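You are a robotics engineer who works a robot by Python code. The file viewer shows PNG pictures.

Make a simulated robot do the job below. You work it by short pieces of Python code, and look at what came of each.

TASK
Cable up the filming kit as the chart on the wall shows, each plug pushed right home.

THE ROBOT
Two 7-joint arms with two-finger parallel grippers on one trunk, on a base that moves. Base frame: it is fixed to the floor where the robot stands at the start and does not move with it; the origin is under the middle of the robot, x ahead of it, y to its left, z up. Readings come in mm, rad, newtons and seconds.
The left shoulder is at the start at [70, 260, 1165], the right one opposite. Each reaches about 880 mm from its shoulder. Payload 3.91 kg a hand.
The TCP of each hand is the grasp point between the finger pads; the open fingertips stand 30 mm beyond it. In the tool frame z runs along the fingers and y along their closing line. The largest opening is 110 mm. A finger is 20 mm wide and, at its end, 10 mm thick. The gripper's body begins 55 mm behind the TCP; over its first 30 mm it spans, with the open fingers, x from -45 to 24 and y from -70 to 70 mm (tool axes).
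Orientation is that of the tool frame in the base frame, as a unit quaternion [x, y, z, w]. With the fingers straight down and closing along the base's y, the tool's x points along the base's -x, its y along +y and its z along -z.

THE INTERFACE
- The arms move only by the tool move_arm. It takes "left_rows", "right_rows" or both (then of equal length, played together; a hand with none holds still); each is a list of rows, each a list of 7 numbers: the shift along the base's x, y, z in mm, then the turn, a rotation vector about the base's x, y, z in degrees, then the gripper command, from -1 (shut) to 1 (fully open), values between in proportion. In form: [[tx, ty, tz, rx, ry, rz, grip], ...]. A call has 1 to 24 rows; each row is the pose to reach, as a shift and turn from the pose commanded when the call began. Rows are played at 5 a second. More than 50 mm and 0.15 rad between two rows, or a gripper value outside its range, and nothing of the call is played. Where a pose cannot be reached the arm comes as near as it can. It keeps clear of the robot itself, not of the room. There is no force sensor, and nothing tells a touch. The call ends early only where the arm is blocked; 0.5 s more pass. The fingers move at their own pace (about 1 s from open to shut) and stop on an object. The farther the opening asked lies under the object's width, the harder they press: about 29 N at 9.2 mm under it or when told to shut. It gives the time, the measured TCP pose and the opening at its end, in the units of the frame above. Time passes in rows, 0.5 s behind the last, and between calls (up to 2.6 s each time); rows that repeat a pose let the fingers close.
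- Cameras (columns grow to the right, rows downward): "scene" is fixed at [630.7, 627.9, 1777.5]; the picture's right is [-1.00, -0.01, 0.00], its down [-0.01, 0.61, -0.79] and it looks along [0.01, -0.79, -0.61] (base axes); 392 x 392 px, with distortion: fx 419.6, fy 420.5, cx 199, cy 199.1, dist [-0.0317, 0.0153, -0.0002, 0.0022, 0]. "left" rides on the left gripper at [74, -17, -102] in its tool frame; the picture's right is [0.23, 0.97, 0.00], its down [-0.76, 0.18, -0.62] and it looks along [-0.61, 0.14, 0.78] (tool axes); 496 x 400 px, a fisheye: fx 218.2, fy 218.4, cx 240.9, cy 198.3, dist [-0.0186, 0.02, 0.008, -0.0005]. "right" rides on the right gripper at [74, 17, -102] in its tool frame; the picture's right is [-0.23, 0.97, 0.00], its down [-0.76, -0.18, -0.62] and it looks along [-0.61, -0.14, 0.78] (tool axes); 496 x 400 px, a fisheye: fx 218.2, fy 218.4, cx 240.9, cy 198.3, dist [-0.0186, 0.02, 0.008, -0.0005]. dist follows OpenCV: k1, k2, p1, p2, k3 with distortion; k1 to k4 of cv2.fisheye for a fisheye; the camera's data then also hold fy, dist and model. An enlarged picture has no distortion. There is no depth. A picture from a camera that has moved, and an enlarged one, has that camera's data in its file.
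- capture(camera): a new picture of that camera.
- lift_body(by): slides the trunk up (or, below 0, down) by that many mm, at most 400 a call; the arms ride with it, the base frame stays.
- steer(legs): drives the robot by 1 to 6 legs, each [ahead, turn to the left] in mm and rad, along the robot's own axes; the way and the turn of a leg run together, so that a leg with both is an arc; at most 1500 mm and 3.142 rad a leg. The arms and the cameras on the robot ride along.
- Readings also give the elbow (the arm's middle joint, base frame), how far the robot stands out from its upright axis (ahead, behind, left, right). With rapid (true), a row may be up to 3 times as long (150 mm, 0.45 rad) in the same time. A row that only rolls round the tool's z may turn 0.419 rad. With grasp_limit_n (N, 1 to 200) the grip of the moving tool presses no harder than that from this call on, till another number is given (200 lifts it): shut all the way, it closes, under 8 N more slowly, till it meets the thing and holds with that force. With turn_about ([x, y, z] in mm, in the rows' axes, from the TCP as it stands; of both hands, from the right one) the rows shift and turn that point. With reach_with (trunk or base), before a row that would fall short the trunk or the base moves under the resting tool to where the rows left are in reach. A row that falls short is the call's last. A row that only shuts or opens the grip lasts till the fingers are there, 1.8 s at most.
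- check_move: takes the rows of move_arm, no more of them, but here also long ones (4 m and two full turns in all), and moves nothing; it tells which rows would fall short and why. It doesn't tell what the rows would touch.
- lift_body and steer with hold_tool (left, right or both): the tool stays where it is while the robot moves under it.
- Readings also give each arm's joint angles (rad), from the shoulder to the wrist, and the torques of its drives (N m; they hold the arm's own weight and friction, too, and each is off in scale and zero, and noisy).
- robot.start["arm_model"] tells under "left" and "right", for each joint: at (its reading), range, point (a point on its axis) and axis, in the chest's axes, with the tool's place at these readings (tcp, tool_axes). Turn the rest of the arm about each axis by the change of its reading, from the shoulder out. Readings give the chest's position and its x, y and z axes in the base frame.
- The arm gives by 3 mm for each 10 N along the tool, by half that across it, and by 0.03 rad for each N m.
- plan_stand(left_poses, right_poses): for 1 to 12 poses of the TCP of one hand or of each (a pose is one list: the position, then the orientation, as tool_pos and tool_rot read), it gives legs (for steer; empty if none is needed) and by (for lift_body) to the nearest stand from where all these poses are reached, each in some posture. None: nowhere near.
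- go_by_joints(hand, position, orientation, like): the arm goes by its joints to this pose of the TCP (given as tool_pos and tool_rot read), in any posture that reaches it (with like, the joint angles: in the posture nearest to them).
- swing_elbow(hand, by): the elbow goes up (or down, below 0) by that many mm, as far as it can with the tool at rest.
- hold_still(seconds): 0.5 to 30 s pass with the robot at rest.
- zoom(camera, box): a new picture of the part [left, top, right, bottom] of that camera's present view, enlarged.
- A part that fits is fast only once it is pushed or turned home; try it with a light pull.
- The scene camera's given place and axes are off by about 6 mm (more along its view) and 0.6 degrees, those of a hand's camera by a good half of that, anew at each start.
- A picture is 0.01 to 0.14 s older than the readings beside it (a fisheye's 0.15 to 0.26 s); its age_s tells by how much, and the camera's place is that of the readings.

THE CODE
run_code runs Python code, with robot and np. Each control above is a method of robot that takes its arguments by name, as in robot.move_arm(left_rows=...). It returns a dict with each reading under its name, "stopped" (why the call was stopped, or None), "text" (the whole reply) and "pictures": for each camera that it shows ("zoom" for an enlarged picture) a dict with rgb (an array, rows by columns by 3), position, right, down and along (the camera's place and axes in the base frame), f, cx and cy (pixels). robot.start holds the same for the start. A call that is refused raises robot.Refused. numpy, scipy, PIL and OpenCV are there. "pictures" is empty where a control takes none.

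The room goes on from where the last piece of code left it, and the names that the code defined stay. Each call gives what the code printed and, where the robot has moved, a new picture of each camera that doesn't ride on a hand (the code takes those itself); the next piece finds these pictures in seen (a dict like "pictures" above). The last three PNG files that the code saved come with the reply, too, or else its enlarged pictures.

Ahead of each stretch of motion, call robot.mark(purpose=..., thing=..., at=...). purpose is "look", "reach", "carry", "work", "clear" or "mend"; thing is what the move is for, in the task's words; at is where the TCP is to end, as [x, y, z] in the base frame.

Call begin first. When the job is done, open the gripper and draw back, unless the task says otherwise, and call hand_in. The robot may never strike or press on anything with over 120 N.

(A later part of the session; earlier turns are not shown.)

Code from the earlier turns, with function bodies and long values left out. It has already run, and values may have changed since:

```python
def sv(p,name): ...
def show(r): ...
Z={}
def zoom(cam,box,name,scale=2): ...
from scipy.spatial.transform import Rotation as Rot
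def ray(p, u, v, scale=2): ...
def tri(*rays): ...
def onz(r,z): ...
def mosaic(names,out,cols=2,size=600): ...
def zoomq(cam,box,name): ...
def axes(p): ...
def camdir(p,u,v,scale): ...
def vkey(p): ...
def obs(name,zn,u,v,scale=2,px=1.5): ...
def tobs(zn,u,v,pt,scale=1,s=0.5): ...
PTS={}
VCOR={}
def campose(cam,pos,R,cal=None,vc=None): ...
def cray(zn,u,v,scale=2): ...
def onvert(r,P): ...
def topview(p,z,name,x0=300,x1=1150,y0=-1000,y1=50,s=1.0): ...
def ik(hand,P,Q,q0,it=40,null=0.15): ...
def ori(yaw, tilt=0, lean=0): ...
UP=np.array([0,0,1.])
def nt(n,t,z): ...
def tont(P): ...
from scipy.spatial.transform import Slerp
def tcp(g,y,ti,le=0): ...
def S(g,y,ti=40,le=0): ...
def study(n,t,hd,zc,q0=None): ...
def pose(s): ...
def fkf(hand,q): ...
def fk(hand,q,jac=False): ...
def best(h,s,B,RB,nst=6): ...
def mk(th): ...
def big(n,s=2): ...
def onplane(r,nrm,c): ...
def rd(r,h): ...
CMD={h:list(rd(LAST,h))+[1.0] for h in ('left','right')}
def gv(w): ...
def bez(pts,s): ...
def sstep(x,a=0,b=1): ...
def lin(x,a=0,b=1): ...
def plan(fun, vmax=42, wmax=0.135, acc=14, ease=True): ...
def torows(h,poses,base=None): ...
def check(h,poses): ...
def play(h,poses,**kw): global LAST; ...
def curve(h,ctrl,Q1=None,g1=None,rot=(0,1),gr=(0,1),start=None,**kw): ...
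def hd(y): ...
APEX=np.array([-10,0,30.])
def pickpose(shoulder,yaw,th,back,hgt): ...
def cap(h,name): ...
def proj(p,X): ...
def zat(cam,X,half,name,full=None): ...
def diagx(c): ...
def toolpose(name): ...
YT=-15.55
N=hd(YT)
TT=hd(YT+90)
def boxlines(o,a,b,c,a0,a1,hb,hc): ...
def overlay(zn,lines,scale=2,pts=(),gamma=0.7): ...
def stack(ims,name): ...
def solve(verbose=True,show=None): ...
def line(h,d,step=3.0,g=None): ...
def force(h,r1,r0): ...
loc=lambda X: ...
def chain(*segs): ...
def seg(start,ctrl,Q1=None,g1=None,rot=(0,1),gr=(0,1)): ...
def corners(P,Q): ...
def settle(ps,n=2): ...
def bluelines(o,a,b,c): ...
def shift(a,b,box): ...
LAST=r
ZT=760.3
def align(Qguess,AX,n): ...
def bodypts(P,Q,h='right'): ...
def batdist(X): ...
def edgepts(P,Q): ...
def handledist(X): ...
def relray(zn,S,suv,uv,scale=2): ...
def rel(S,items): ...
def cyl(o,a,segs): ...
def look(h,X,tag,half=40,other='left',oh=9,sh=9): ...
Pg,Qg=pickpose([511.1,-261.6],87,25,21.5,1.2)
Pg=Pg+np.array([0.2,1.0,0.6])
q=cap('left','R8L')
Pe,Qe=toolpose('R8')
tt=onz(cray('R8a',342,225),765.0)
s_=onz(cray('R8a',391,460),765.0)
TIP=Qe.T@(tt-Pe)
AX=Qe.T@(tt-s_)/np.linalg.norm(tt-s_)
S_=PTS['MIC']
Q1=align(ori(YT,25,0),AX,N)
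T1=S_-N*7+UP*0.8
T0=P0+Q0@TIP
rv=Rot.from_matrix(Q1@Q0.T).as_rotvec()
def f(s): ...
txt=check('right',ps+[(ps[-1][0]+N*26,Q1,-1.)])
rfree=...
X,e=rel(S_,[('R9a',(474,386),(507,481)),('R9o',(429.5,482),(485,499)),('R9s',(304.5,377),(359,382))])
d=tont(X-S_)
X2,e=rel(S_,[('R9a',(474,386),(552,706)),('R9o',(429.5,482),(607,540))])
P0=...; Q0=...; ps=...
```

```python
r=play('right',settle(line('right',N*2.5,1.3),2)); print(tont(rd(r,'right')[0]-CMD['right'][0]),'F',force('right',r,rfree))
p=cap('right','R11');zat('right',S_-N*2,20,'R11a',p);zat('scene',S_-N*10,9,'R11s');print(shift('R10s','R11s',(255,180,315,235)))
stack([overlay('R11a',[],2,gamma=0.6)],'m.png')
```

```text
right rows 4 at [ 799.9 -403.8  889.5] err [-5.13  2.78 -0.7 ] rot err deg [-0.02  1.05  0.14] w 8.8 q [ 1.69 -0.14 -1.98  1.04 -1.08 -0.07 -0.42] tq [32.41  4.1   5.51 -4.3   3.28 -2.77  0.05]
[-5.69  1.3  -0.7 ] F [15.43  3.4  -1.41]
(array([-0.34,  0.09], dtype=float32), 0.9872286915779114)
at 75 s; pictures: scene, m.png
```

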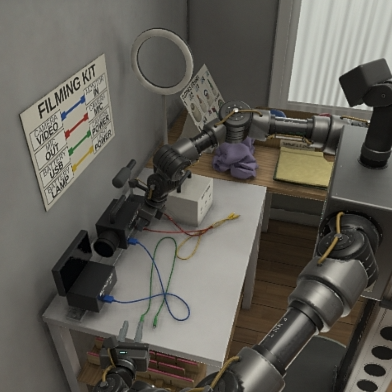

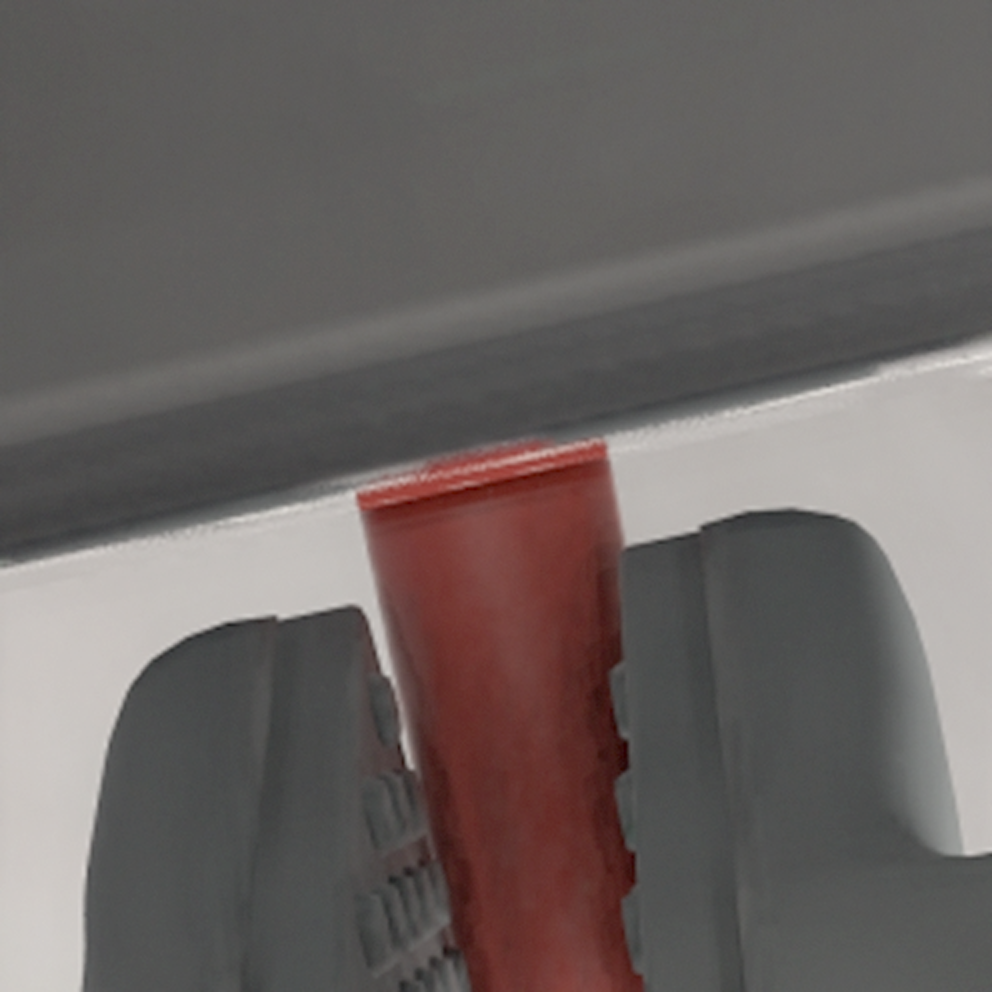

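```python
ps=settle(line('right',-N*7.2,3.6),2)
robot.mark(purpose='work',thing='light pull on red plug in camera MIC',at=[float(x) for x in ps[-1][0]])
r=play('right',ps); print(tont(rd(r,'right')[0]-CMD['right'][0]),'F',force('right',r,rfree))
p=cap('right','R12');zat('right',S_-N*2,20,'R12a',p);zat('scene',S_-N*10,9,'R12s');print(shift('R11s','R12s',(255,180,315,235)))
stack([overlay('R12a',[],1,gamma=0.6)],'m.png')
zoomq('scene',[120,195,260,335],'t1');big('t1')
zoomq('left',[200,140,280,220],'t2');big('t2')
```

```text
right rows 4 at [ 799.4 -403.7  889. ] err [ 1.3   0.95 -1.2 ] rot err deg [-0.27  0.02  0.12] w 8.8 q [ 1.69 -0.13 -1.97  1.08 -1.08 -0.11 -0.4 ] tq [27.29  1.3   5.9  -0.56  0.19 -0.23  0.07]
[ 1.    1.26 -1.2 ] F [-2.13 -0.6   0.43]
(array([0.41, 2.35], dtype=float32), 0.9687004089355469)
at 76 s; pictures: scene, m.png, t1.png, t2.png
```

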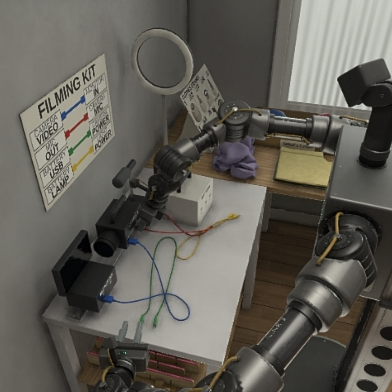

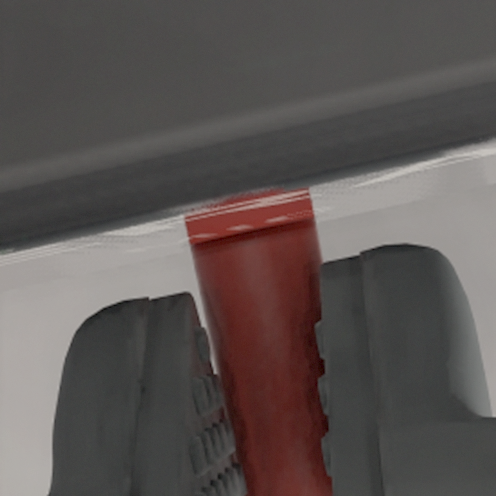

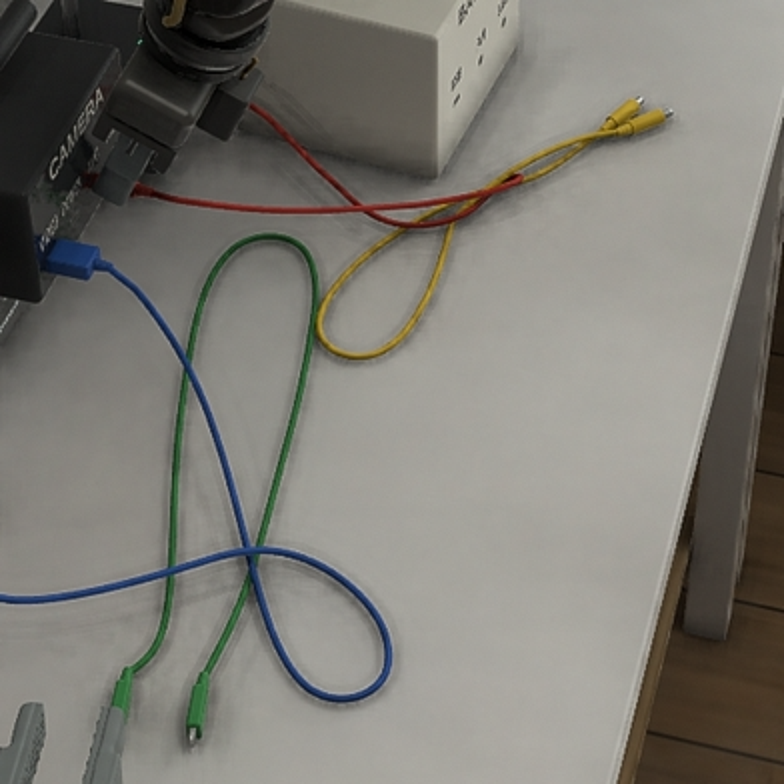

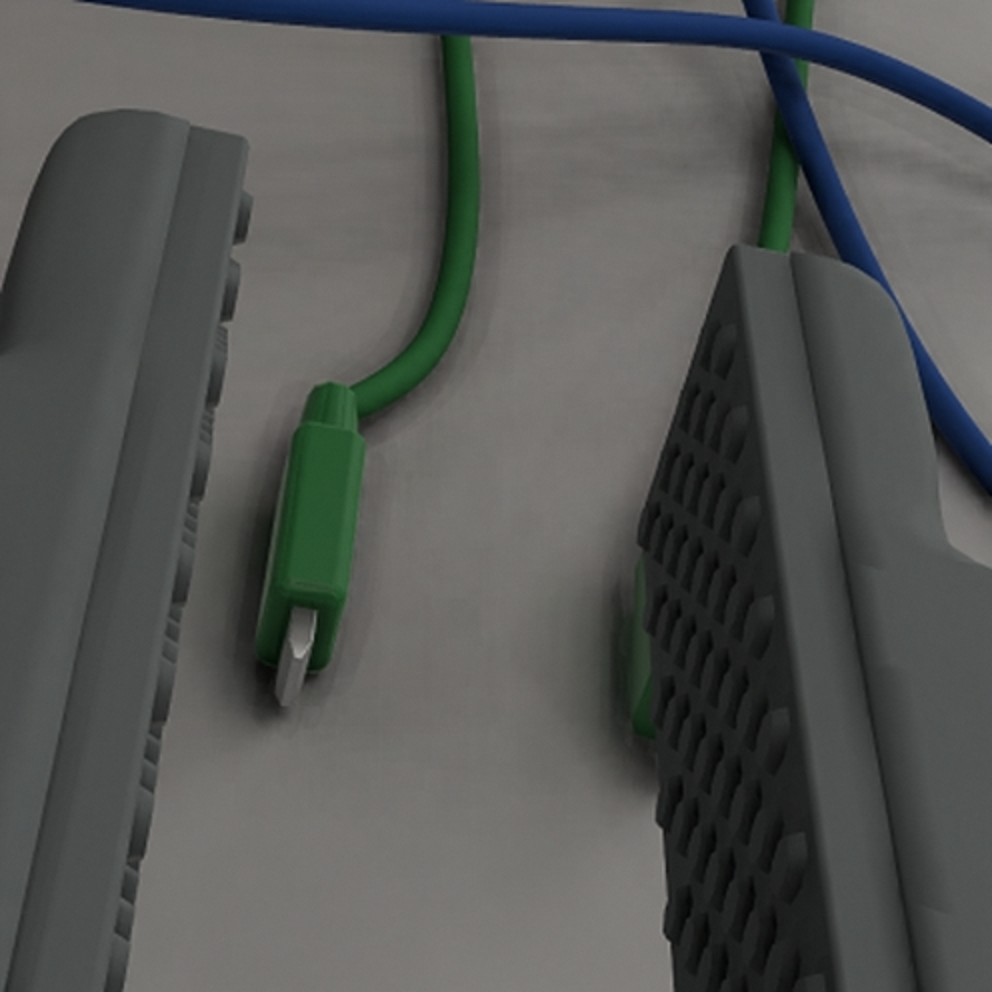

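```python
Z['t2L']=Z['t2']
for h in (12,13,14):
    W=np.array([onz(cray('t2L',u,v),ZT+h-0.4) for u,v in [(270,590),(347,602),(366,434),(296,424)]]); fb=onz(cray('t2L',292,670),ZT+0.3)
    print(h,W[:2].mean(0),np.linalg.norm(W-np.roll(W,1,0),axis=1),np.degrees(np.arctan2(*((W[0]+W[1]-W[2]-W[3])[[1,0]]))),'front bottom',fb)
print('scene',onz(cray('a1',168,490),ZT+.3),onz(cray('a1',385,503),ZT+.3),onz(cray('a1',172,455),ZT+12.6),onz(cray('a1',387,467),ZT+12.6),onz(cray('a1',191,340),ZT+12.6),onz(cray('a1',404,352),ZT+12.6))
B=np.array(LAST['chest position']);RB=np.array(LAST['chest axes']).T
qL0=np.array(LAST['left_joint angles']); qR0=np.array(LAST['right_joint angles'])
def track(h,q,P,Q,n=8):
    p0,r0=fk(h,q); P1=RB.T@(P-B); Q1=RB.T@Q; sl=Slerp([0,1],Rot.from_matrix([r0,Q1])); w=0
    for s in np.linspace(0,1,n+1)[1:]:
        q,e,mg,el=ik(h,p0+(P1-p0)*s,sl(s).as_matrix(),q,14); w=max(w,e)
    return q,w,mg
for pos in [(740,-230,880),(700,-230,880),(660,-230,880),(700,-280,880)]:
  for psi in (60,75,87):
    pos=np.array(pos,float); QR=ori(psi,25); a=track('right',qR0,pos-QR@[0,0,27]-hd(psi)*17,QR)
    out=[]
    for ln in (90,-90):
        QL=ori(psi-180,80,ln); b=track('left',qL0,pos-QL@[0,0,25],QL); out.append('L%d err %.0f m %.2f'%(ln,b[1],b[2]))
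    print(pos,psi,'R err %.0f m %.2f'%a[1:],out)
```

```text
12 [ 784.08 -102.34  771.9 ] [24.81  7.78 25.06  7.53] 86.25260180895975 front bottom [ 783.86 -102.46  760.6 ]
13 [ 784.22 -101.37  772.9 ] [24.68  7.74 24.93  7.49] 86.25260180895975 front bottom [ 783.86 -102.46  760.6 ]
14 [ 784.36 -100.4   773.9 ] [24.54  7.7  24.79  7.45] 86.25260180896001 front bottom [ 783.86 -102.46  760.6 ]
scene [ 785.61 -100.68  760.6 ] [745.49 -97.9  760.6 ] [783.74 -99.4  772.9 ] [744.29 -96.84 772.9 ] [ 782.95 -124.65  772.9 ] [ 743.21 -122.01  772.9 ]
[ 740. -230.  880.] 60 R err 0 m 0.31 ['L90 err 0 m 0.50', 'L-90 err 3 m 0.01']
[ 740. -230.  880.] 75 R err 0 m 0.28 ['L90 err 0 m 0.91', 'L-90 err 50 m 0.01']
[ 740. -230.  880.] 87 R err 0 m 0.21 ['L90 err 0 m 1.02', 'L-90 err 82 m 0.01']
[ 700. -230.  880.] 60 R err 0 m 0.38 ['L90 err 0 m 0.69', 'L-90 err 35 m 0.01']
[ 700. -230.  880.] 75 R err 0 m 0.36 ['L90 err 0 m 1.02', 'L-90 err 79 m 0.01']
[ 700. -230.  880.] 87 R err 0 m 0.32 ['L90 err 0 m 0.87', 'L-90 err 105 m 0.01']
[ 660. -230.  880.] 60 R err 0 m 0.42 ['L90 err 0 m 0.78', 'L-90 err 72 m 0.01']
[ 660. -230.  880.] 75 R err 0 m 0.42 ['L90 err 0 m 0.89', 'L-90 err 103 m 0.01']
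[ 660. -230.  880.] 87 R err 0 m 0.39 ['L90 err 0 m 0.73', 'L-90 err 135 m 0.01']
[ 700. -280.  880.] 60 R err 0 m 0.49 ['L90 err 0 m 0.73', 'L-90 err 28 m 0.01']
[ 700. -280.  880.] 75 R err 0 m 0.47 ['L90 err 0 m 1.02', 'L-90 err 76 m 0.01']
[ 700. -280.  880.] 87 R err 0 m 0.42 ['L90 err 0 m 0.90', 'L-90 err 104 m 0.01']
at 76 s; pictures: none, as the robot has not moved
```

```python
def play2(pl,pr,**kw):
    global LAST
    n=max(len(pl),len(pr)); pl=pl+[pl[-1]]*(n-len(pl)); pr=pr+[pr[-1]]*(n-len(pr))
    for i in range(0,n,24):
        a=pl[i:i+24]; b=pr[i:i+24]
        r=robot.move_arm(left_rows=torows('left',a),right_rows=torows('right',b),**kw); LAST=r
        CMD['left']=[a[-1][0].copy(),a[-1][1].copy(),a[-1][2]]; CMD['right']=[b[-1][0].copy(),b[-1][1].copy(),b[-1][2]]
        if r['stopped']: print('STOPPED',r['text']); return r
    for h in ('left','right'):
        P,Q=rd(r,h); print(h,'rows',n,'at',P,'err',P-CMD[h][0],'rot',Rot.from_matrix(Q@CMD[h][1].T).as_rotvec(degrees=True),'w',r[h+'_gripper_width'],'q',np.array(r[h+'_joint angles']))
    return r
HS=np.array([690,-240,880.]); HY=75.
QH=ori(HY,25)
# right grasp: front corner of the pads 9.5 mm behind the shoulder, 3 mm under the plug's axis
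def rgrasp(sh,a,Q): return sh-a*9.5-UP*3-Q@np.array([10,0,30.])
PH=rgrasp(HS,hd(HY),QH); PW=PH+UP*55-hd(HY)*15
P0,Q0,_=CMD['right']; A=P0-Q0[:,2]*28
f1=seg((P0,Q0,gv(20)),[A]); f2=seg((A,Q0,gv(20)),[A-Q0[:,2]*40,PW+UP*10,PW],QH,gv(24),rot=(0.05,1),gr=(0.2,0.4))
pr=[(P0,Q0,gv(20))]+plan(chain((f1,1),(f2,6)))
SG1=np.array([784.3,-101.0,ZT+6]); YG=86.5
def lgrasp(sh,yg):
    Q=ori(yg-180,80); A=np.array([sh[0],sh[1],ZT+1.6])-hd(yg)*5.0
    return A-Q@APEX,Q
PLg,QLg=lgrasp(SG1,YG); PLg=PLg+np.array([0.5,0.3,0.7])
PLh=PLg+hd(YG)*22+UP*3
pl=curve('left',[PLh+hd(YG)*25+UP*25,PLh],QLg,vmax=16)
print(len(pl),len(pr),check('left',pl),check('right',pr))
robot.mark(purpose='reach',thing='green cable plug',at=[float(x) for x in PLg])
r=play2(settle(pl),pr)
p=cap('left','G1');zoomq('left',[200,110,280,190],'G1a');big('G1a')
zat('scene',SG1,14,'G1s');big('G1s')
```

```text
9 16 every row is in reach every row is in reach
left rows 16 at [786.  -54.  779.7] err [-1.54  1.98 -0.96] rot [-0.13 -0.05  0.16] w 25.9 q [ 0.91  0.98 -1.74  1.2   0.32  1.   -2.03]
right rows 16 at [ 678.6 -284.9  957. ] err [ 0.57 -0.23  2.04] rot [-0.22 -0.02 -0.15] w 23.9 q [ 1.85  0.03 -1.93  1.55 -0.77  0.31 -1.57]
at 80 s; pictures: scene, G1a.png, G1s.png
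```

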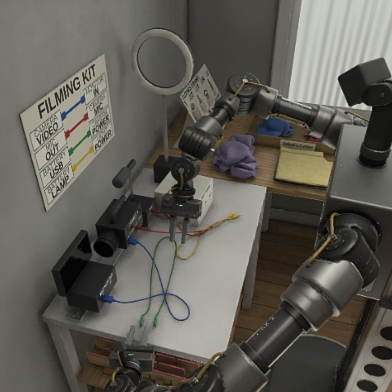

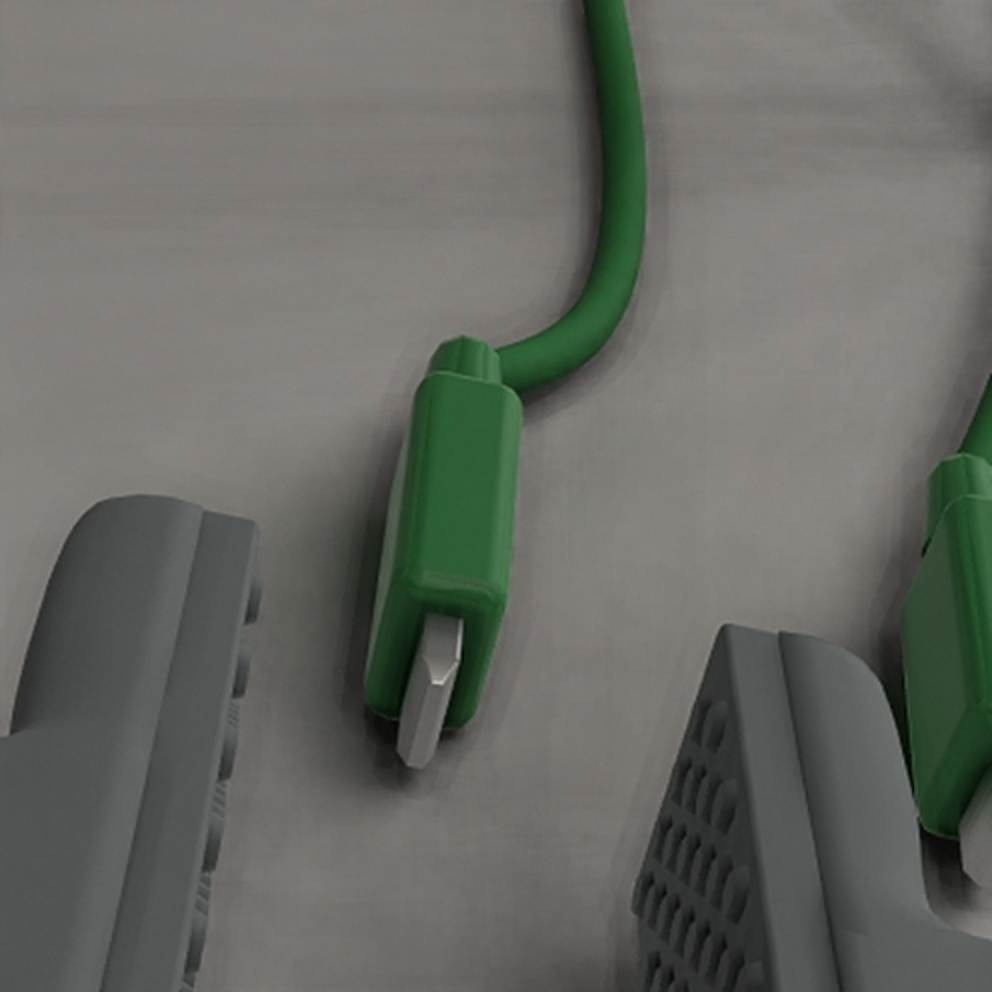

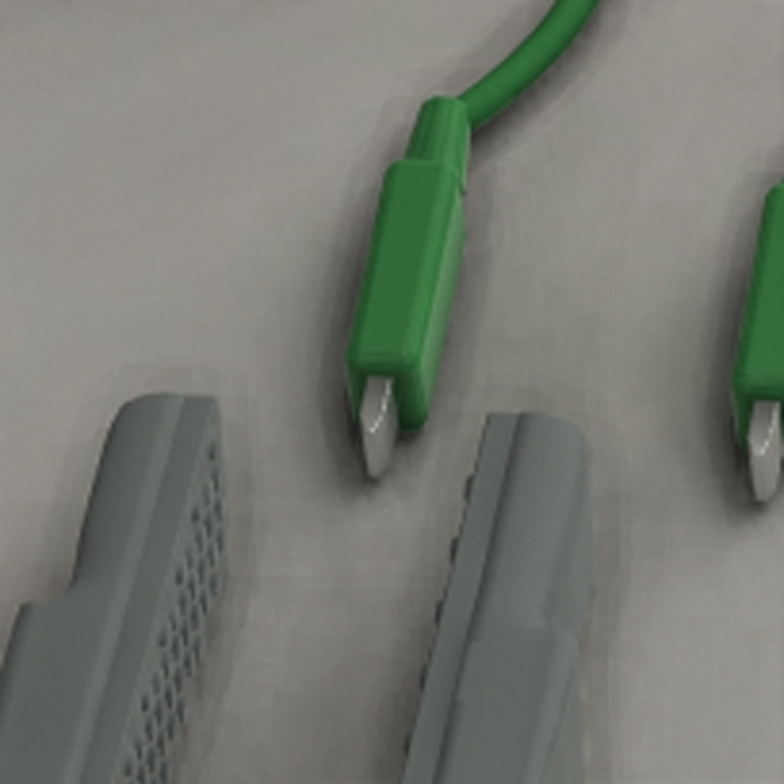

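```python
obs('g1sT','G1a',451,586,2,4);obs('g1sT','G1s',384,362,2,3);obs('g1sT','t2L',309,588,2,4)
obs('g1tT','G1a',439,684,2,2);obs('g1tT','G1s',375,431,2,2);obs('g1tT','t2L',298,656,2,2)
obs('g1tB','G1a',414,766,2,2);obs('g1tB','G1s',374,475,2,3);obs('g1tB','t2L',284,705,2,2)
Pe,Qe=toolpose('G1')
ft=[onz(cray('G1s',u,v),(Pe+Qe@[10,0,30])[2]) for u,v in [(217,398),(489,413)]]; print('fingers by scene',(ft[0]+ft[1])/2,'by reading',Pe+Qe@[9.6,0,30])
solve(show=['g1sT','g1tT','g1tB']); Pe,Qe=toolpose('G1'); print(VCOR[vkey(Z['G1'])],Pe-CMD['left'][0],'apex',Pe+Qe@APEX)
w=[onplane(cray('G1a',u,v),hd(YG),PTS['g1sT']@hd(YG)) for u,v in [(396,580),(507,598),(468,731),(364,712)]]; print(np.array(w))
m=[onplane(cray('G1a',u,v),hd(YG),PTS['g1sT']@hd(YG)) for u,v in [(426,614),(463,620)]]; print(np.array(m))
```

```text
fingers by scene [785.46 -86.23 784.43] by reading [784.65 -86.85 784.04]
cost 40.4 n 145
scene [ 7.44 -1.51 -1.74  0.87 13.76  6.14] +- [2.37 2.07 1.5  1.47 1.67 1.23]
left [ 2.47 -0.98 -0.14 -2.07  2.01 -1.87] +- [0.28 0.32 0.52 1.4  1.2  1.37]
right [-2.07  2.74 -0.4   2.18 -3.34 -0.46] +- [0.42 0.47 0.59 2.21 1.78 1.75]
g1sT [784.71 -99.26 774.2 ] +- [0.44 1.67 1.85] res mm [0.09 0.18 0.17]
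g1tT [785.04 -92.69 771.54] +- [0.42 1.63 1.89] res mm [0.01 0.02 0.04]
g1tB [785.41 -91.56 765.47] +- [0.43 1.75 2.09] res mm [0.02 0.16 0.02]
[-0.12 -0.41  0.48 -0.1   0.02 -0.01] [-1.09 -0.15 -0.45] apex [784.73 -83.92 765.22]
[[788.3  -99.48 773.79]
 [781.11 -99.04 774.22]
 [781.16 -99.04 762.74]
 [788.28 -99.48 762.55]]
[[785.89 -99.33 771.64]
 [783.47 -99.18 771.78]]
at 80 s; pictures: none, as the robot has not moved
```

```python
P0,Q0,g=CMD['left']; P1=P0+np.array([-0.4,-22.3,-3.5])
ps=curve('left',[P0+np.array([-0.1,-10,-3.2]),P1],g1=gv(18),vmax=12)+[(P1,Q0,-1.)]
robot.mark(purpose='reach',thing='green cable plug',at=[float(x) for x in P1])
r=play('left',ps)
p=cap('left','G2');zoomq('left',[200,110,280,190],'G2a');zat('scene',SG1,14,'G2s')
stack([overlay('G2a',[],2,gamma=0.8)[100:884,100:884],overlay('G2s',[],2,gamma=0.8)],'m.png')
Pe,Qe=toolpose('G2'); SHL=Qe.T@(np.array([784.6,-101.2,ZT+6])-Pe); AXL=Qe.T@hd(YG); print(SHL,AXL); SHL[1]=0
QH_L=ori(HY-180,80,90); P0,Q0,_=CMD['left']; T0=P0+Q0@SHL; rv=Rot.from_matrix(QH_L@Q0.T).as_rotvec()
def f(s):
    Q=Rot.from_rotvec(rv*lin(s,0.12,0.92)).as_matrix()@Q0
    return bez([T0,T0+UP*80+hd(YG)*5,np.array([750,-150,890.]),HS],s)-Q@SHL,Q,-1.
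ps=plan(f)
for P,Q,_ in ps:
    b=bodypts(P,Q); b=b[b@TT<165]
    print(tont(P+Q@SHL),tont(P+Q@np.array([74,-17,-102])),round(b[:,2].min()))
print(check('left',ps))
```

```text
left rows 5 at [787.5 -78.1 776.5] err [ 0.36  0.18 -0.66] rot err deg [-0.24  0.09 -0.06] w 7.0 q [ 0.92  0.94 -1.74  1.21  0.31  0.96 -2.03] tq [16.24 11.71  4.76  1.34  1.12  0.66 -0.09]
[-6.26  1.79 24.15] [-0.17  0.   -0.99]
[783.53 113.44 783.43] [777.13 224.86 884.38] 779
[782.16 110.89 801.67] [783.82 223.12 901.89] 796
[780.5  106.91 814.95] [796.77 220.47 912.33] 807
[778.35 101.25 827.11] [808.73 215.89 919.73] 817
[775.72  93.97 838.13] [819.48 209.42 924.16] 827
[772.62  85.11 847.97] [828.77 201.09 925.69] 835
[769.06  74.72 856.61] [836.41 190.94 924.45] 820
[765.05  62.84 864.01] [842.19 179.01 920.57] 823
[760.6   49.53 870.15] [845.96 165.35 914.25] 825
[755.72  34.83 874.99] [847.57 150.01 905.65] 826
[750.42  18.78 878.5 ] [846.94 133.05 895.  ] 826
[744.72   1.45 880.66] [843.97 114.54 882.52] 826
[739.01 -15.94 881.42] [839.04  95.84 869.36] 826
[733.12 -33.91 880.96] [833.    77.35 863.96] 825
[729.08 -46.24 880.  ] [828.96  65.02 863.  ] 824
every row is in reach
at 82 s; pictures: scene, m.png
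```

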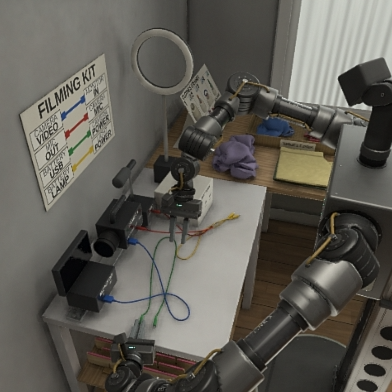

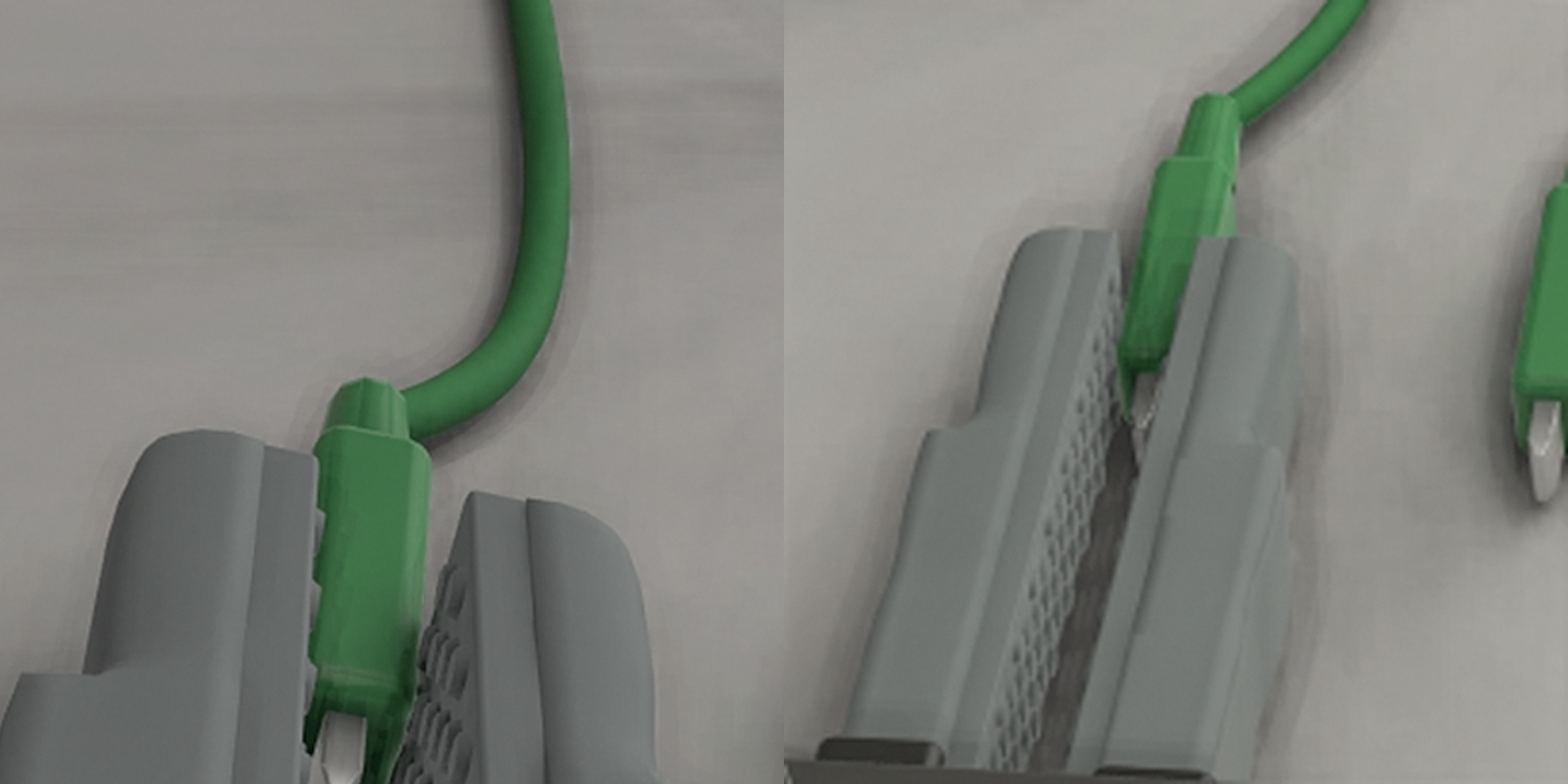

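```python
robot.mark(purpose='carry',thing='green plug, turned flat, to the right hand',at=[float(x) for x in ps[-1][0]])
r=play('left',settle(ps))
p=cap('left','G3');zoomq('left',[200,100,280,180],'G3a');q=cap('right','G3R');zat('right',HS-hd(HY)*12,34,'G3r',q);zat('scene',HS,16,'G3s')
big('G3a');big('G3r');big('G3s')
```

```text
left rows 17 at [ 705.5 -220.7  879.2] err [-0.38  0.06 -0.8 ] rot err deg [ 0.17 -0.37  0.01] w 7.0 q [ 0.96  0.81 -1.42  1.48 -0.26  0.96 -0.71] tq [18.86  7.52  6.15  4.19  1.01  0.94 -0.15]
at 85 s; pictures: scene, G3a.png, G3r.png, G3s.png
```

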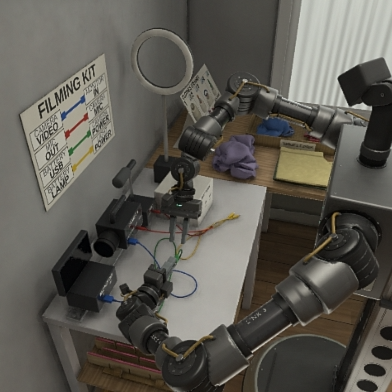

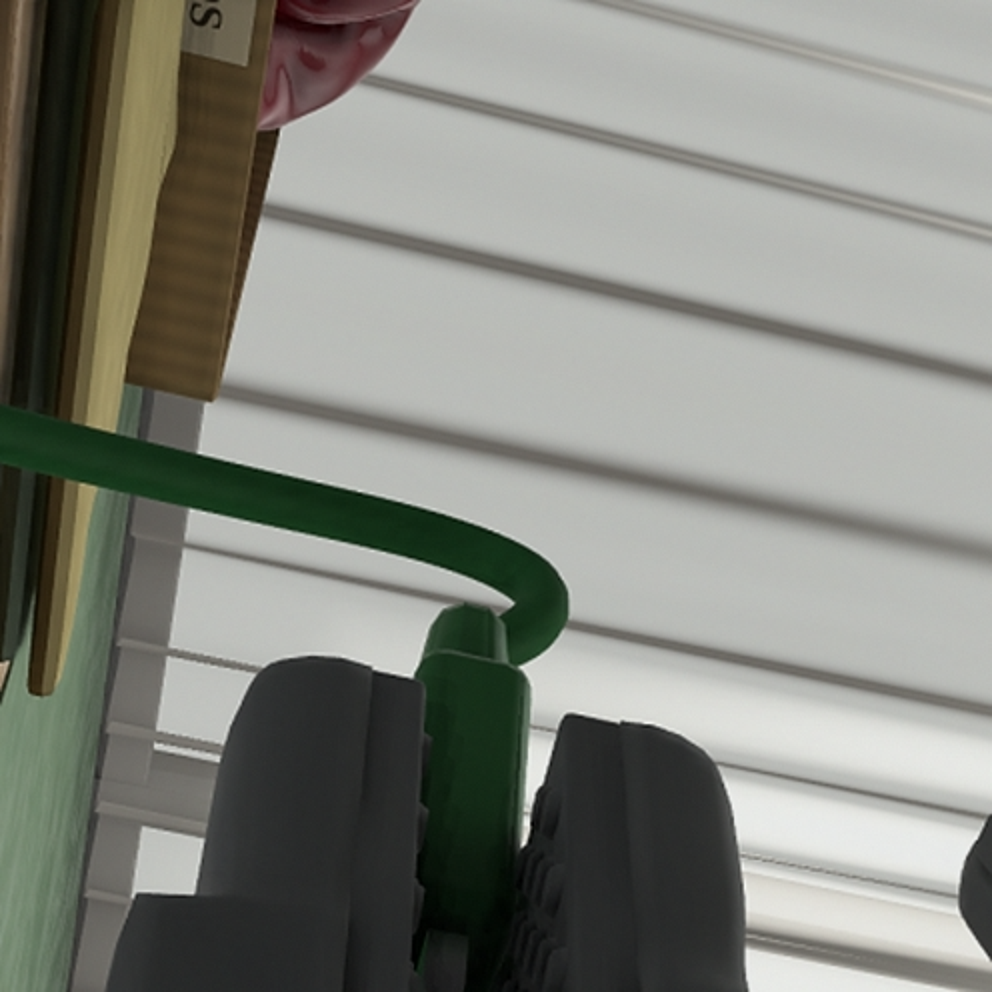

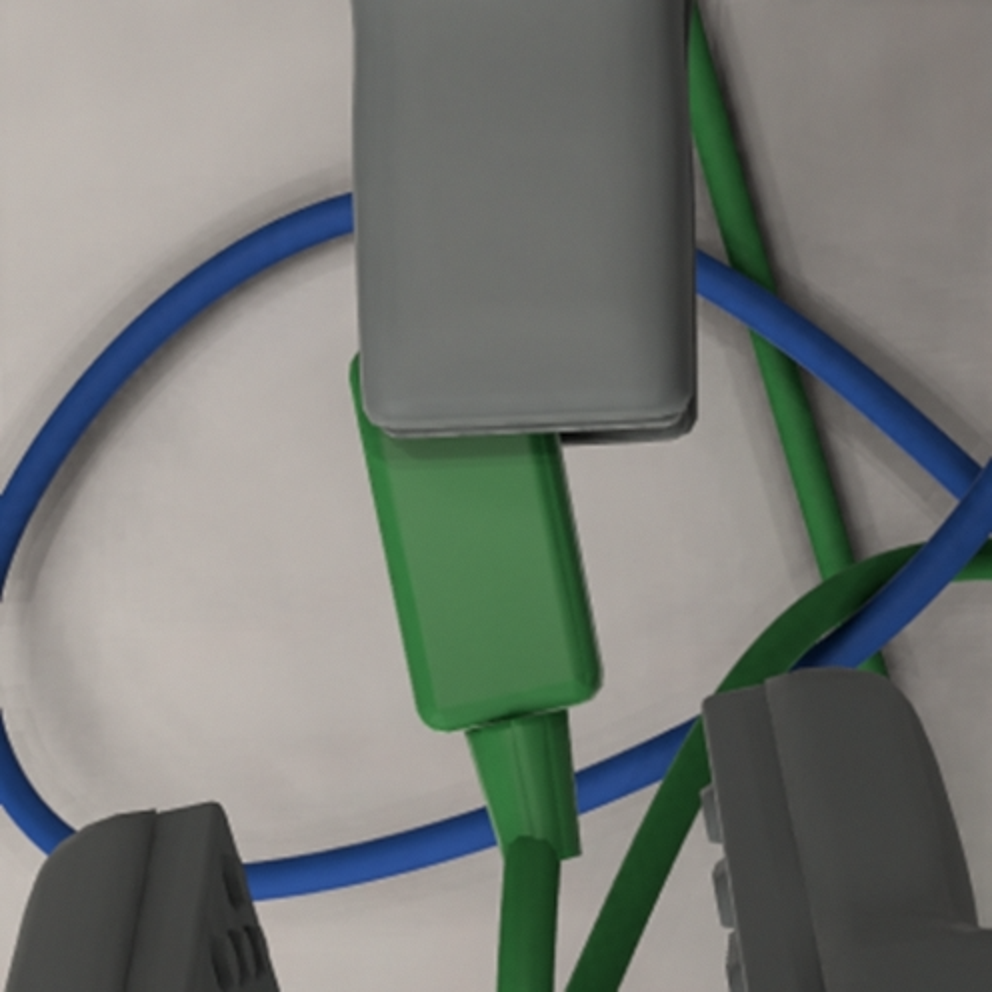

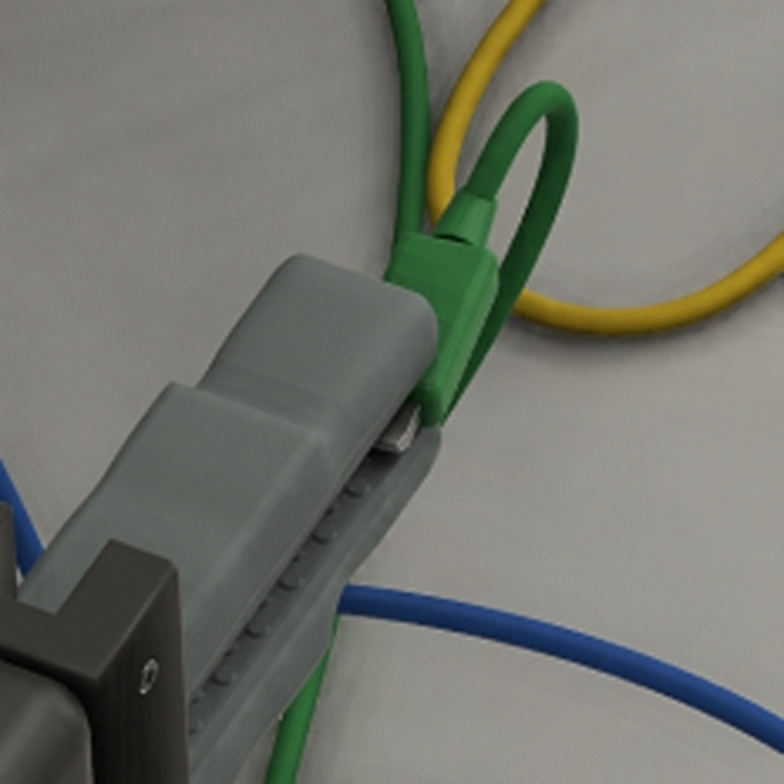

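```python
PeL,QeL=toolpose('G3'); shL=PeL+QeL@SHL; aL=QeL@AXL; print('by left',shL,aL)
print('rear top centre',tri(cray('G3r',514,718),cray('G3s',450,241)))
zt=shL[2]+3.3
W=np.array([onz(cray('G3r',u,v),zt) for u,v in [(424,737),(606,701),(562,437),(351,385)]]); print(W,np.linalg.norm(W[0]-W[1]))
ya=np.degrees(np.arctan2(*((W[3]-W[0])[[1,0]]))); yb=np.degrees(np.arctan2(*((W[2]-W[1])[[1,0]]))); print(ya,yb)
PeR,QeR=toolpose('G3R'); print('right est - cmd',PeR-CMD['right'][0])
ym=(ya+yb)/2; rear=(W[0]+W[1])/2; sh=rear+hd(ym)*25; sh[2]=shL[2]; print('shoulder by right',sh)
print('left fingertip edge',[(onz(cray('G3r',u,v),shL[2]+4)-sh)@hd(ym) for u,v in [(385,437),(690,420)]])
```

```text
by left [ 689.75 -239.38  879.62] [0.26 0.97 0.  ]
rear top centre (array([ 683.26, -263.33,  882.58]), array([0.56, 0.56]))
[[ 676.71 -261.74  882.92]
 [ 688.76 -265.26  882.92]
 [ 693.7  -248.78  882.92]
 [ 682.8  -239.38  882.92]] 12.549988741940812
74.77094599693453 73.290966009228
right est - cmd [-1.09 -0.78 -0.85]
shoulder by right [ 689.61 -239.46  879.62]
left fingertip edge [np.float64(-5.525089289448688), np.float64(-8.557634751315428)]
at 85 s; pictures: none, as the robot has not moved
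```

```python
QH=ori(74.3,25); PH=sh-hd(74.3)*11.5-UP*3-QH@np.array([10,0,30.])+np.array([0.8,0.6,0.6])
ps=curve('right',[PH+UP*20-hd(74.3)*6,PH],QH,gv(22),vmax=22); ps=ps+[ps[-1],(PH,QH,-1.)]
robot.mark(purpose='reach',thing='green plug in the left hand',at=[float(x) for x in PH])
r=play('right',ps)
p=cap('right','G4');zoomq('right',[210,115,290,195],'G4a');q=cap('left','G4L');zoomq('left',[200,100,280,180],'G4l');zat('scene',HS,16,'G4s')
stack([overlay('G4a',[],2,gamma=0.8)],'m2.png');stack([overlay('G4l',[],2,gamma=0.6)[200:984,100:884],overlay('G4s',[],2,gamma=0.8)],'m.png')
```

```text
right rows 7 at [ 680.5 -270.6  897.4] err [-0.92  0.26 -2.79] rot err deg [-0.06  0.34 -0.05] w 12.0 q [ 1.75 -0.03 -1.97  1.49 -0.74  0.25 -1.59] tq [25.91  2.38  7.71 -1.34  1.45 -0.31  0.  ]
at 87 s; pictures: scene, m2.png, m.png
```

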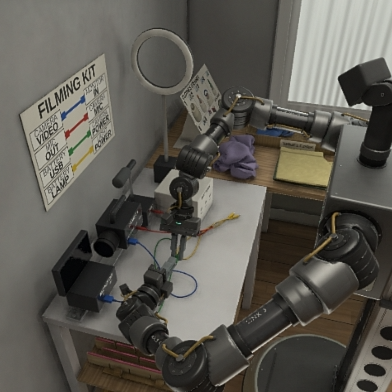

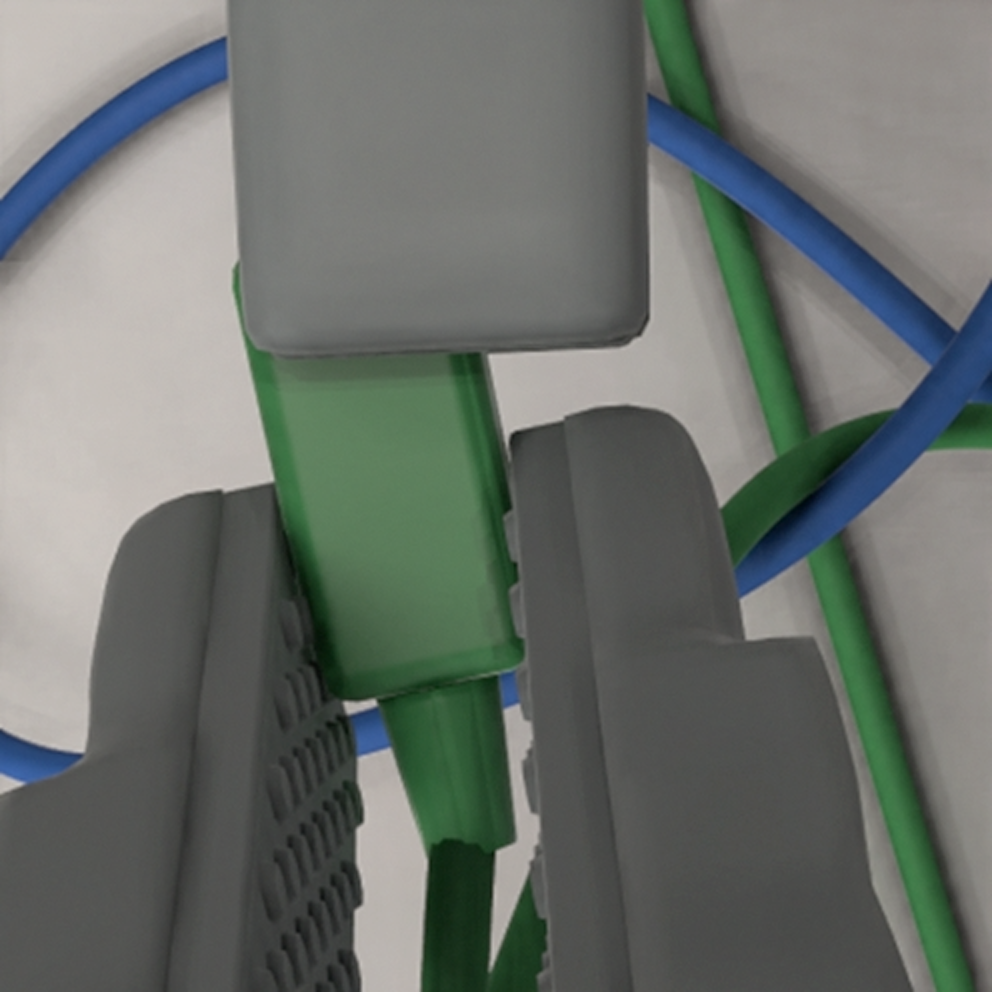

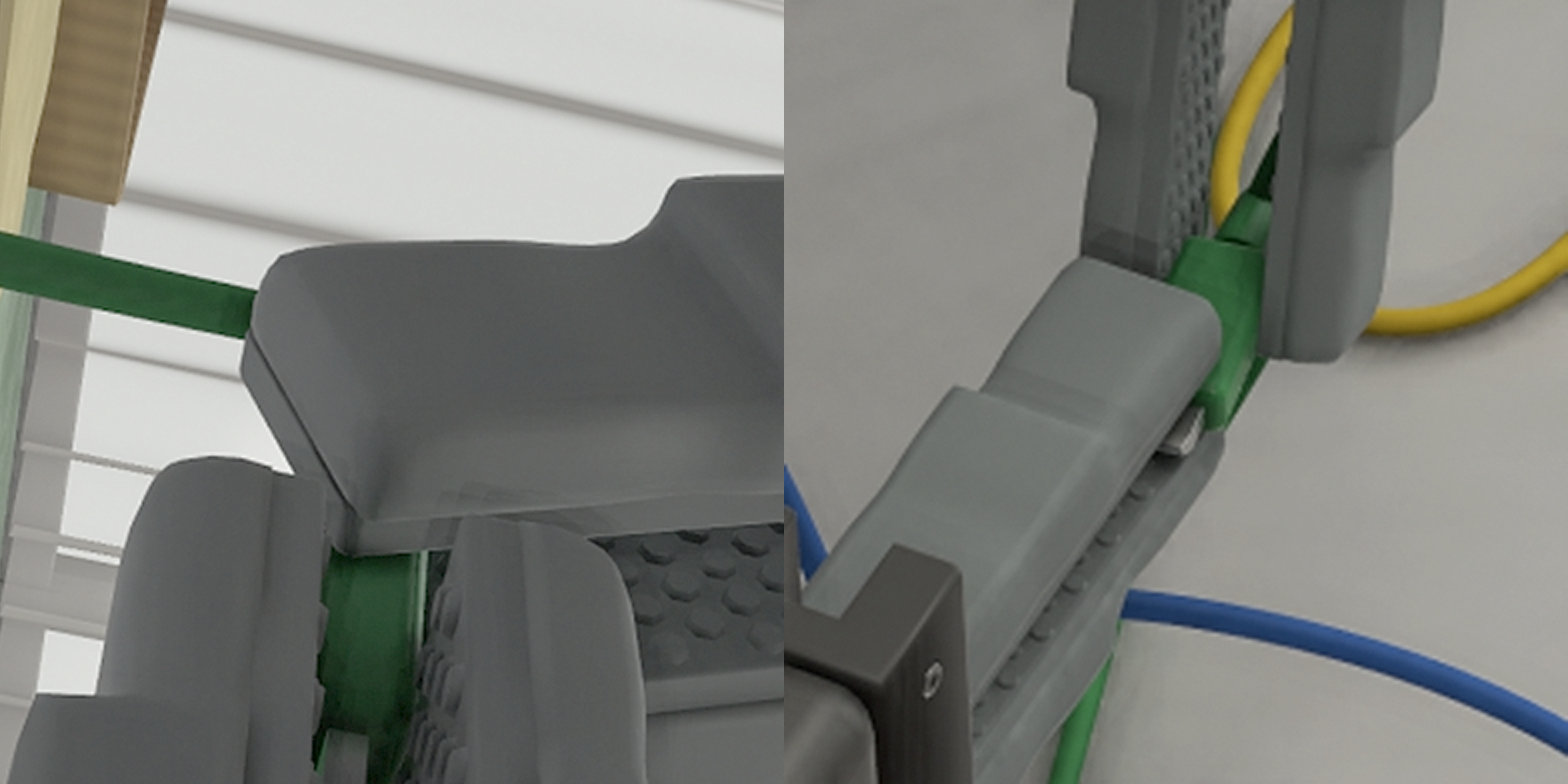

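```python
Pe,Qe=toolpose('G4'); print(Pe-CMD['right'][0])
rear=onz(cray('G4a',430,684),shL[2]+3.3); rear[2]=shL[2]
AX=np.array([np.cos(np.radians(25)),0,np.sin(np.radians(25))]); TIP=Qe.T@(rear-Pe)+AX*32.5; print(TIP); TIP[1]=0
S_=PTS['POWER']; Q1=ori(YT,25,0); T1=S_-N*8+UP*0.8
P0,Q0,g=CMD['right']; T0=P0+Q0@TIP; rv=Rot.from_matrix(Q1@Q0.T).as_rotvec()
def f(s):
    Q=Rot.from_rotvec(rv*lin(s,0.05,0.85)).as_matrix()@Q0
    return bez([T0,T0+nt(20,-40,8),nt(800,-144,890),T1-N*40+UP*3,T1],s)-Q@TIP,Q,-1.
pr=plan(f)
PL0,QL0,_=CMD['left']; gl=gv(22); A=PL0+hd(HY)*35
SG2=np.array([744.9,-98.6,ZT+6]); YG2=87.
PLg2,QLg2=lgrasp(SG2,YG2); PLW=PLg2+hd(YG2)*55+UP*175
f1=seg((PL0,QL0,gl),[A]); f2=seg((A,QL0,gl),[A+hd(HY)*50,PLW],QLg2,gv(26),rot=(0.0,1))
pl=[(PL0,QL0,gl)]+plan(chain((f1,1),(f2,5)))
pr=[(P0,Q0,-1.)]*3+pr
n=max(len(pl),len(pr))
for i in range(n):
    a=pl[min(i,len(pl)-1)];b=pr[min(i,len(pr)-1)]
    A_=np.vstack([bodypts(a[0],a[1]),a[0]+a[1]@[74,-17,-102]]);B_=np.vstack([bodypts(b[0],b[1]),b[0]+b[1]@[74,17,-102],b[0]+b[1]@TIP])
    print(tont(b[0]+b[1]@TIP),tont(a[0]+a[1]@[0,0,30]),round(np.linalg.norm(A_[:,None]-B_[None],axis=2).min()))
print(check('left',pl),check('right',pr+[(pr[-1][0]+N*22,Q1,-1.)]))
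```

```text
[ 0.07 -0.93 -0.08]
[29.06  0.17 36.13]
[729.2  -36.67 879.73] [734.29 -53.04 880.  ] 13
[729.2  -36.67 879.73] [734.14 -36.92 880.  ] 17
[729.2  -36.67 879.73] [734.07 -15.22 879.7 ] 28
[734.7  -46.87 881.52] [734.38  -6.31 879.49] 42
[740.46 -56.34 882.8 ] [734.67   3.56 880.32] 60
[748.82 -68.51 883.94] [734.93  14.37 882.21] 83
[758.3  -80.62 884.52] [735.16  26.13 885.16] 107
[768.75 -92.26 884.49] [735.32  38.84 889.19] 132
[ 779.98 -103.09  883.84] [735.42  52.5  894.32] 159
[ 791.84 -112.84  882.59] [735.42  67.11 900.54] 175
[ 804.16 -121.32  880.78] [735.32  82.66 907.87] 188
[ 816.79 -128.41  878.5 ] [735.1   99.15 916.31] 202
[ 829.57 -134.06  875.85] [734.73 116.59 925.85] 218
[ 842.35 -138.28  872.98] [734.23 133.79 935.81] 235
[ 854.96 -141.19  870.07] [733.82 145.71 943.  ] 244
[ 866.51 -142.86  867.47] [733.58 151.81 946.75] 242
[ 883.36 -143.92  864.2 ] [733.58 151.81 946.75] 243
[ 895.78 -144.03  862.67] [733.58 151.81 946.75] 246
every row is in reach every row is in reach
at 87 s; pictures: scene
```

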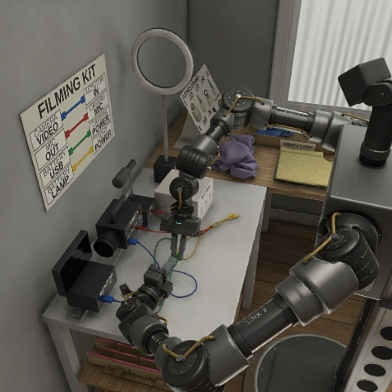

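```python
robot.mark(purpose='carry',thing='green plug to camera POWER',at=[float(x) for x in pr[-1][0]])
r=play2(pl,settle(pr)); rfree=r
look('right',S_-N*10,'G5',oh=11)
```

```text
left rows 20 at [747.9 -19.9 951.2] err [-1.07  1.   -0.76] rot [-0.18 -0.04  0.18] w 26.0 q [ 1.13  1.37 -1.6   1.75 -0.02  0.85 -2.03]
right rows 20 at [ 784.2 -367.7  884. ] err [-0.1   0.04  0.87] rot [ 0.03 -0.19 -0.1 ] w 12.0 q [ 1.67 -0.17 -1.94  1.12 -1.11 -0.16 -0.33]
at 92 s; pictures: scene, m2.png, m.png
```

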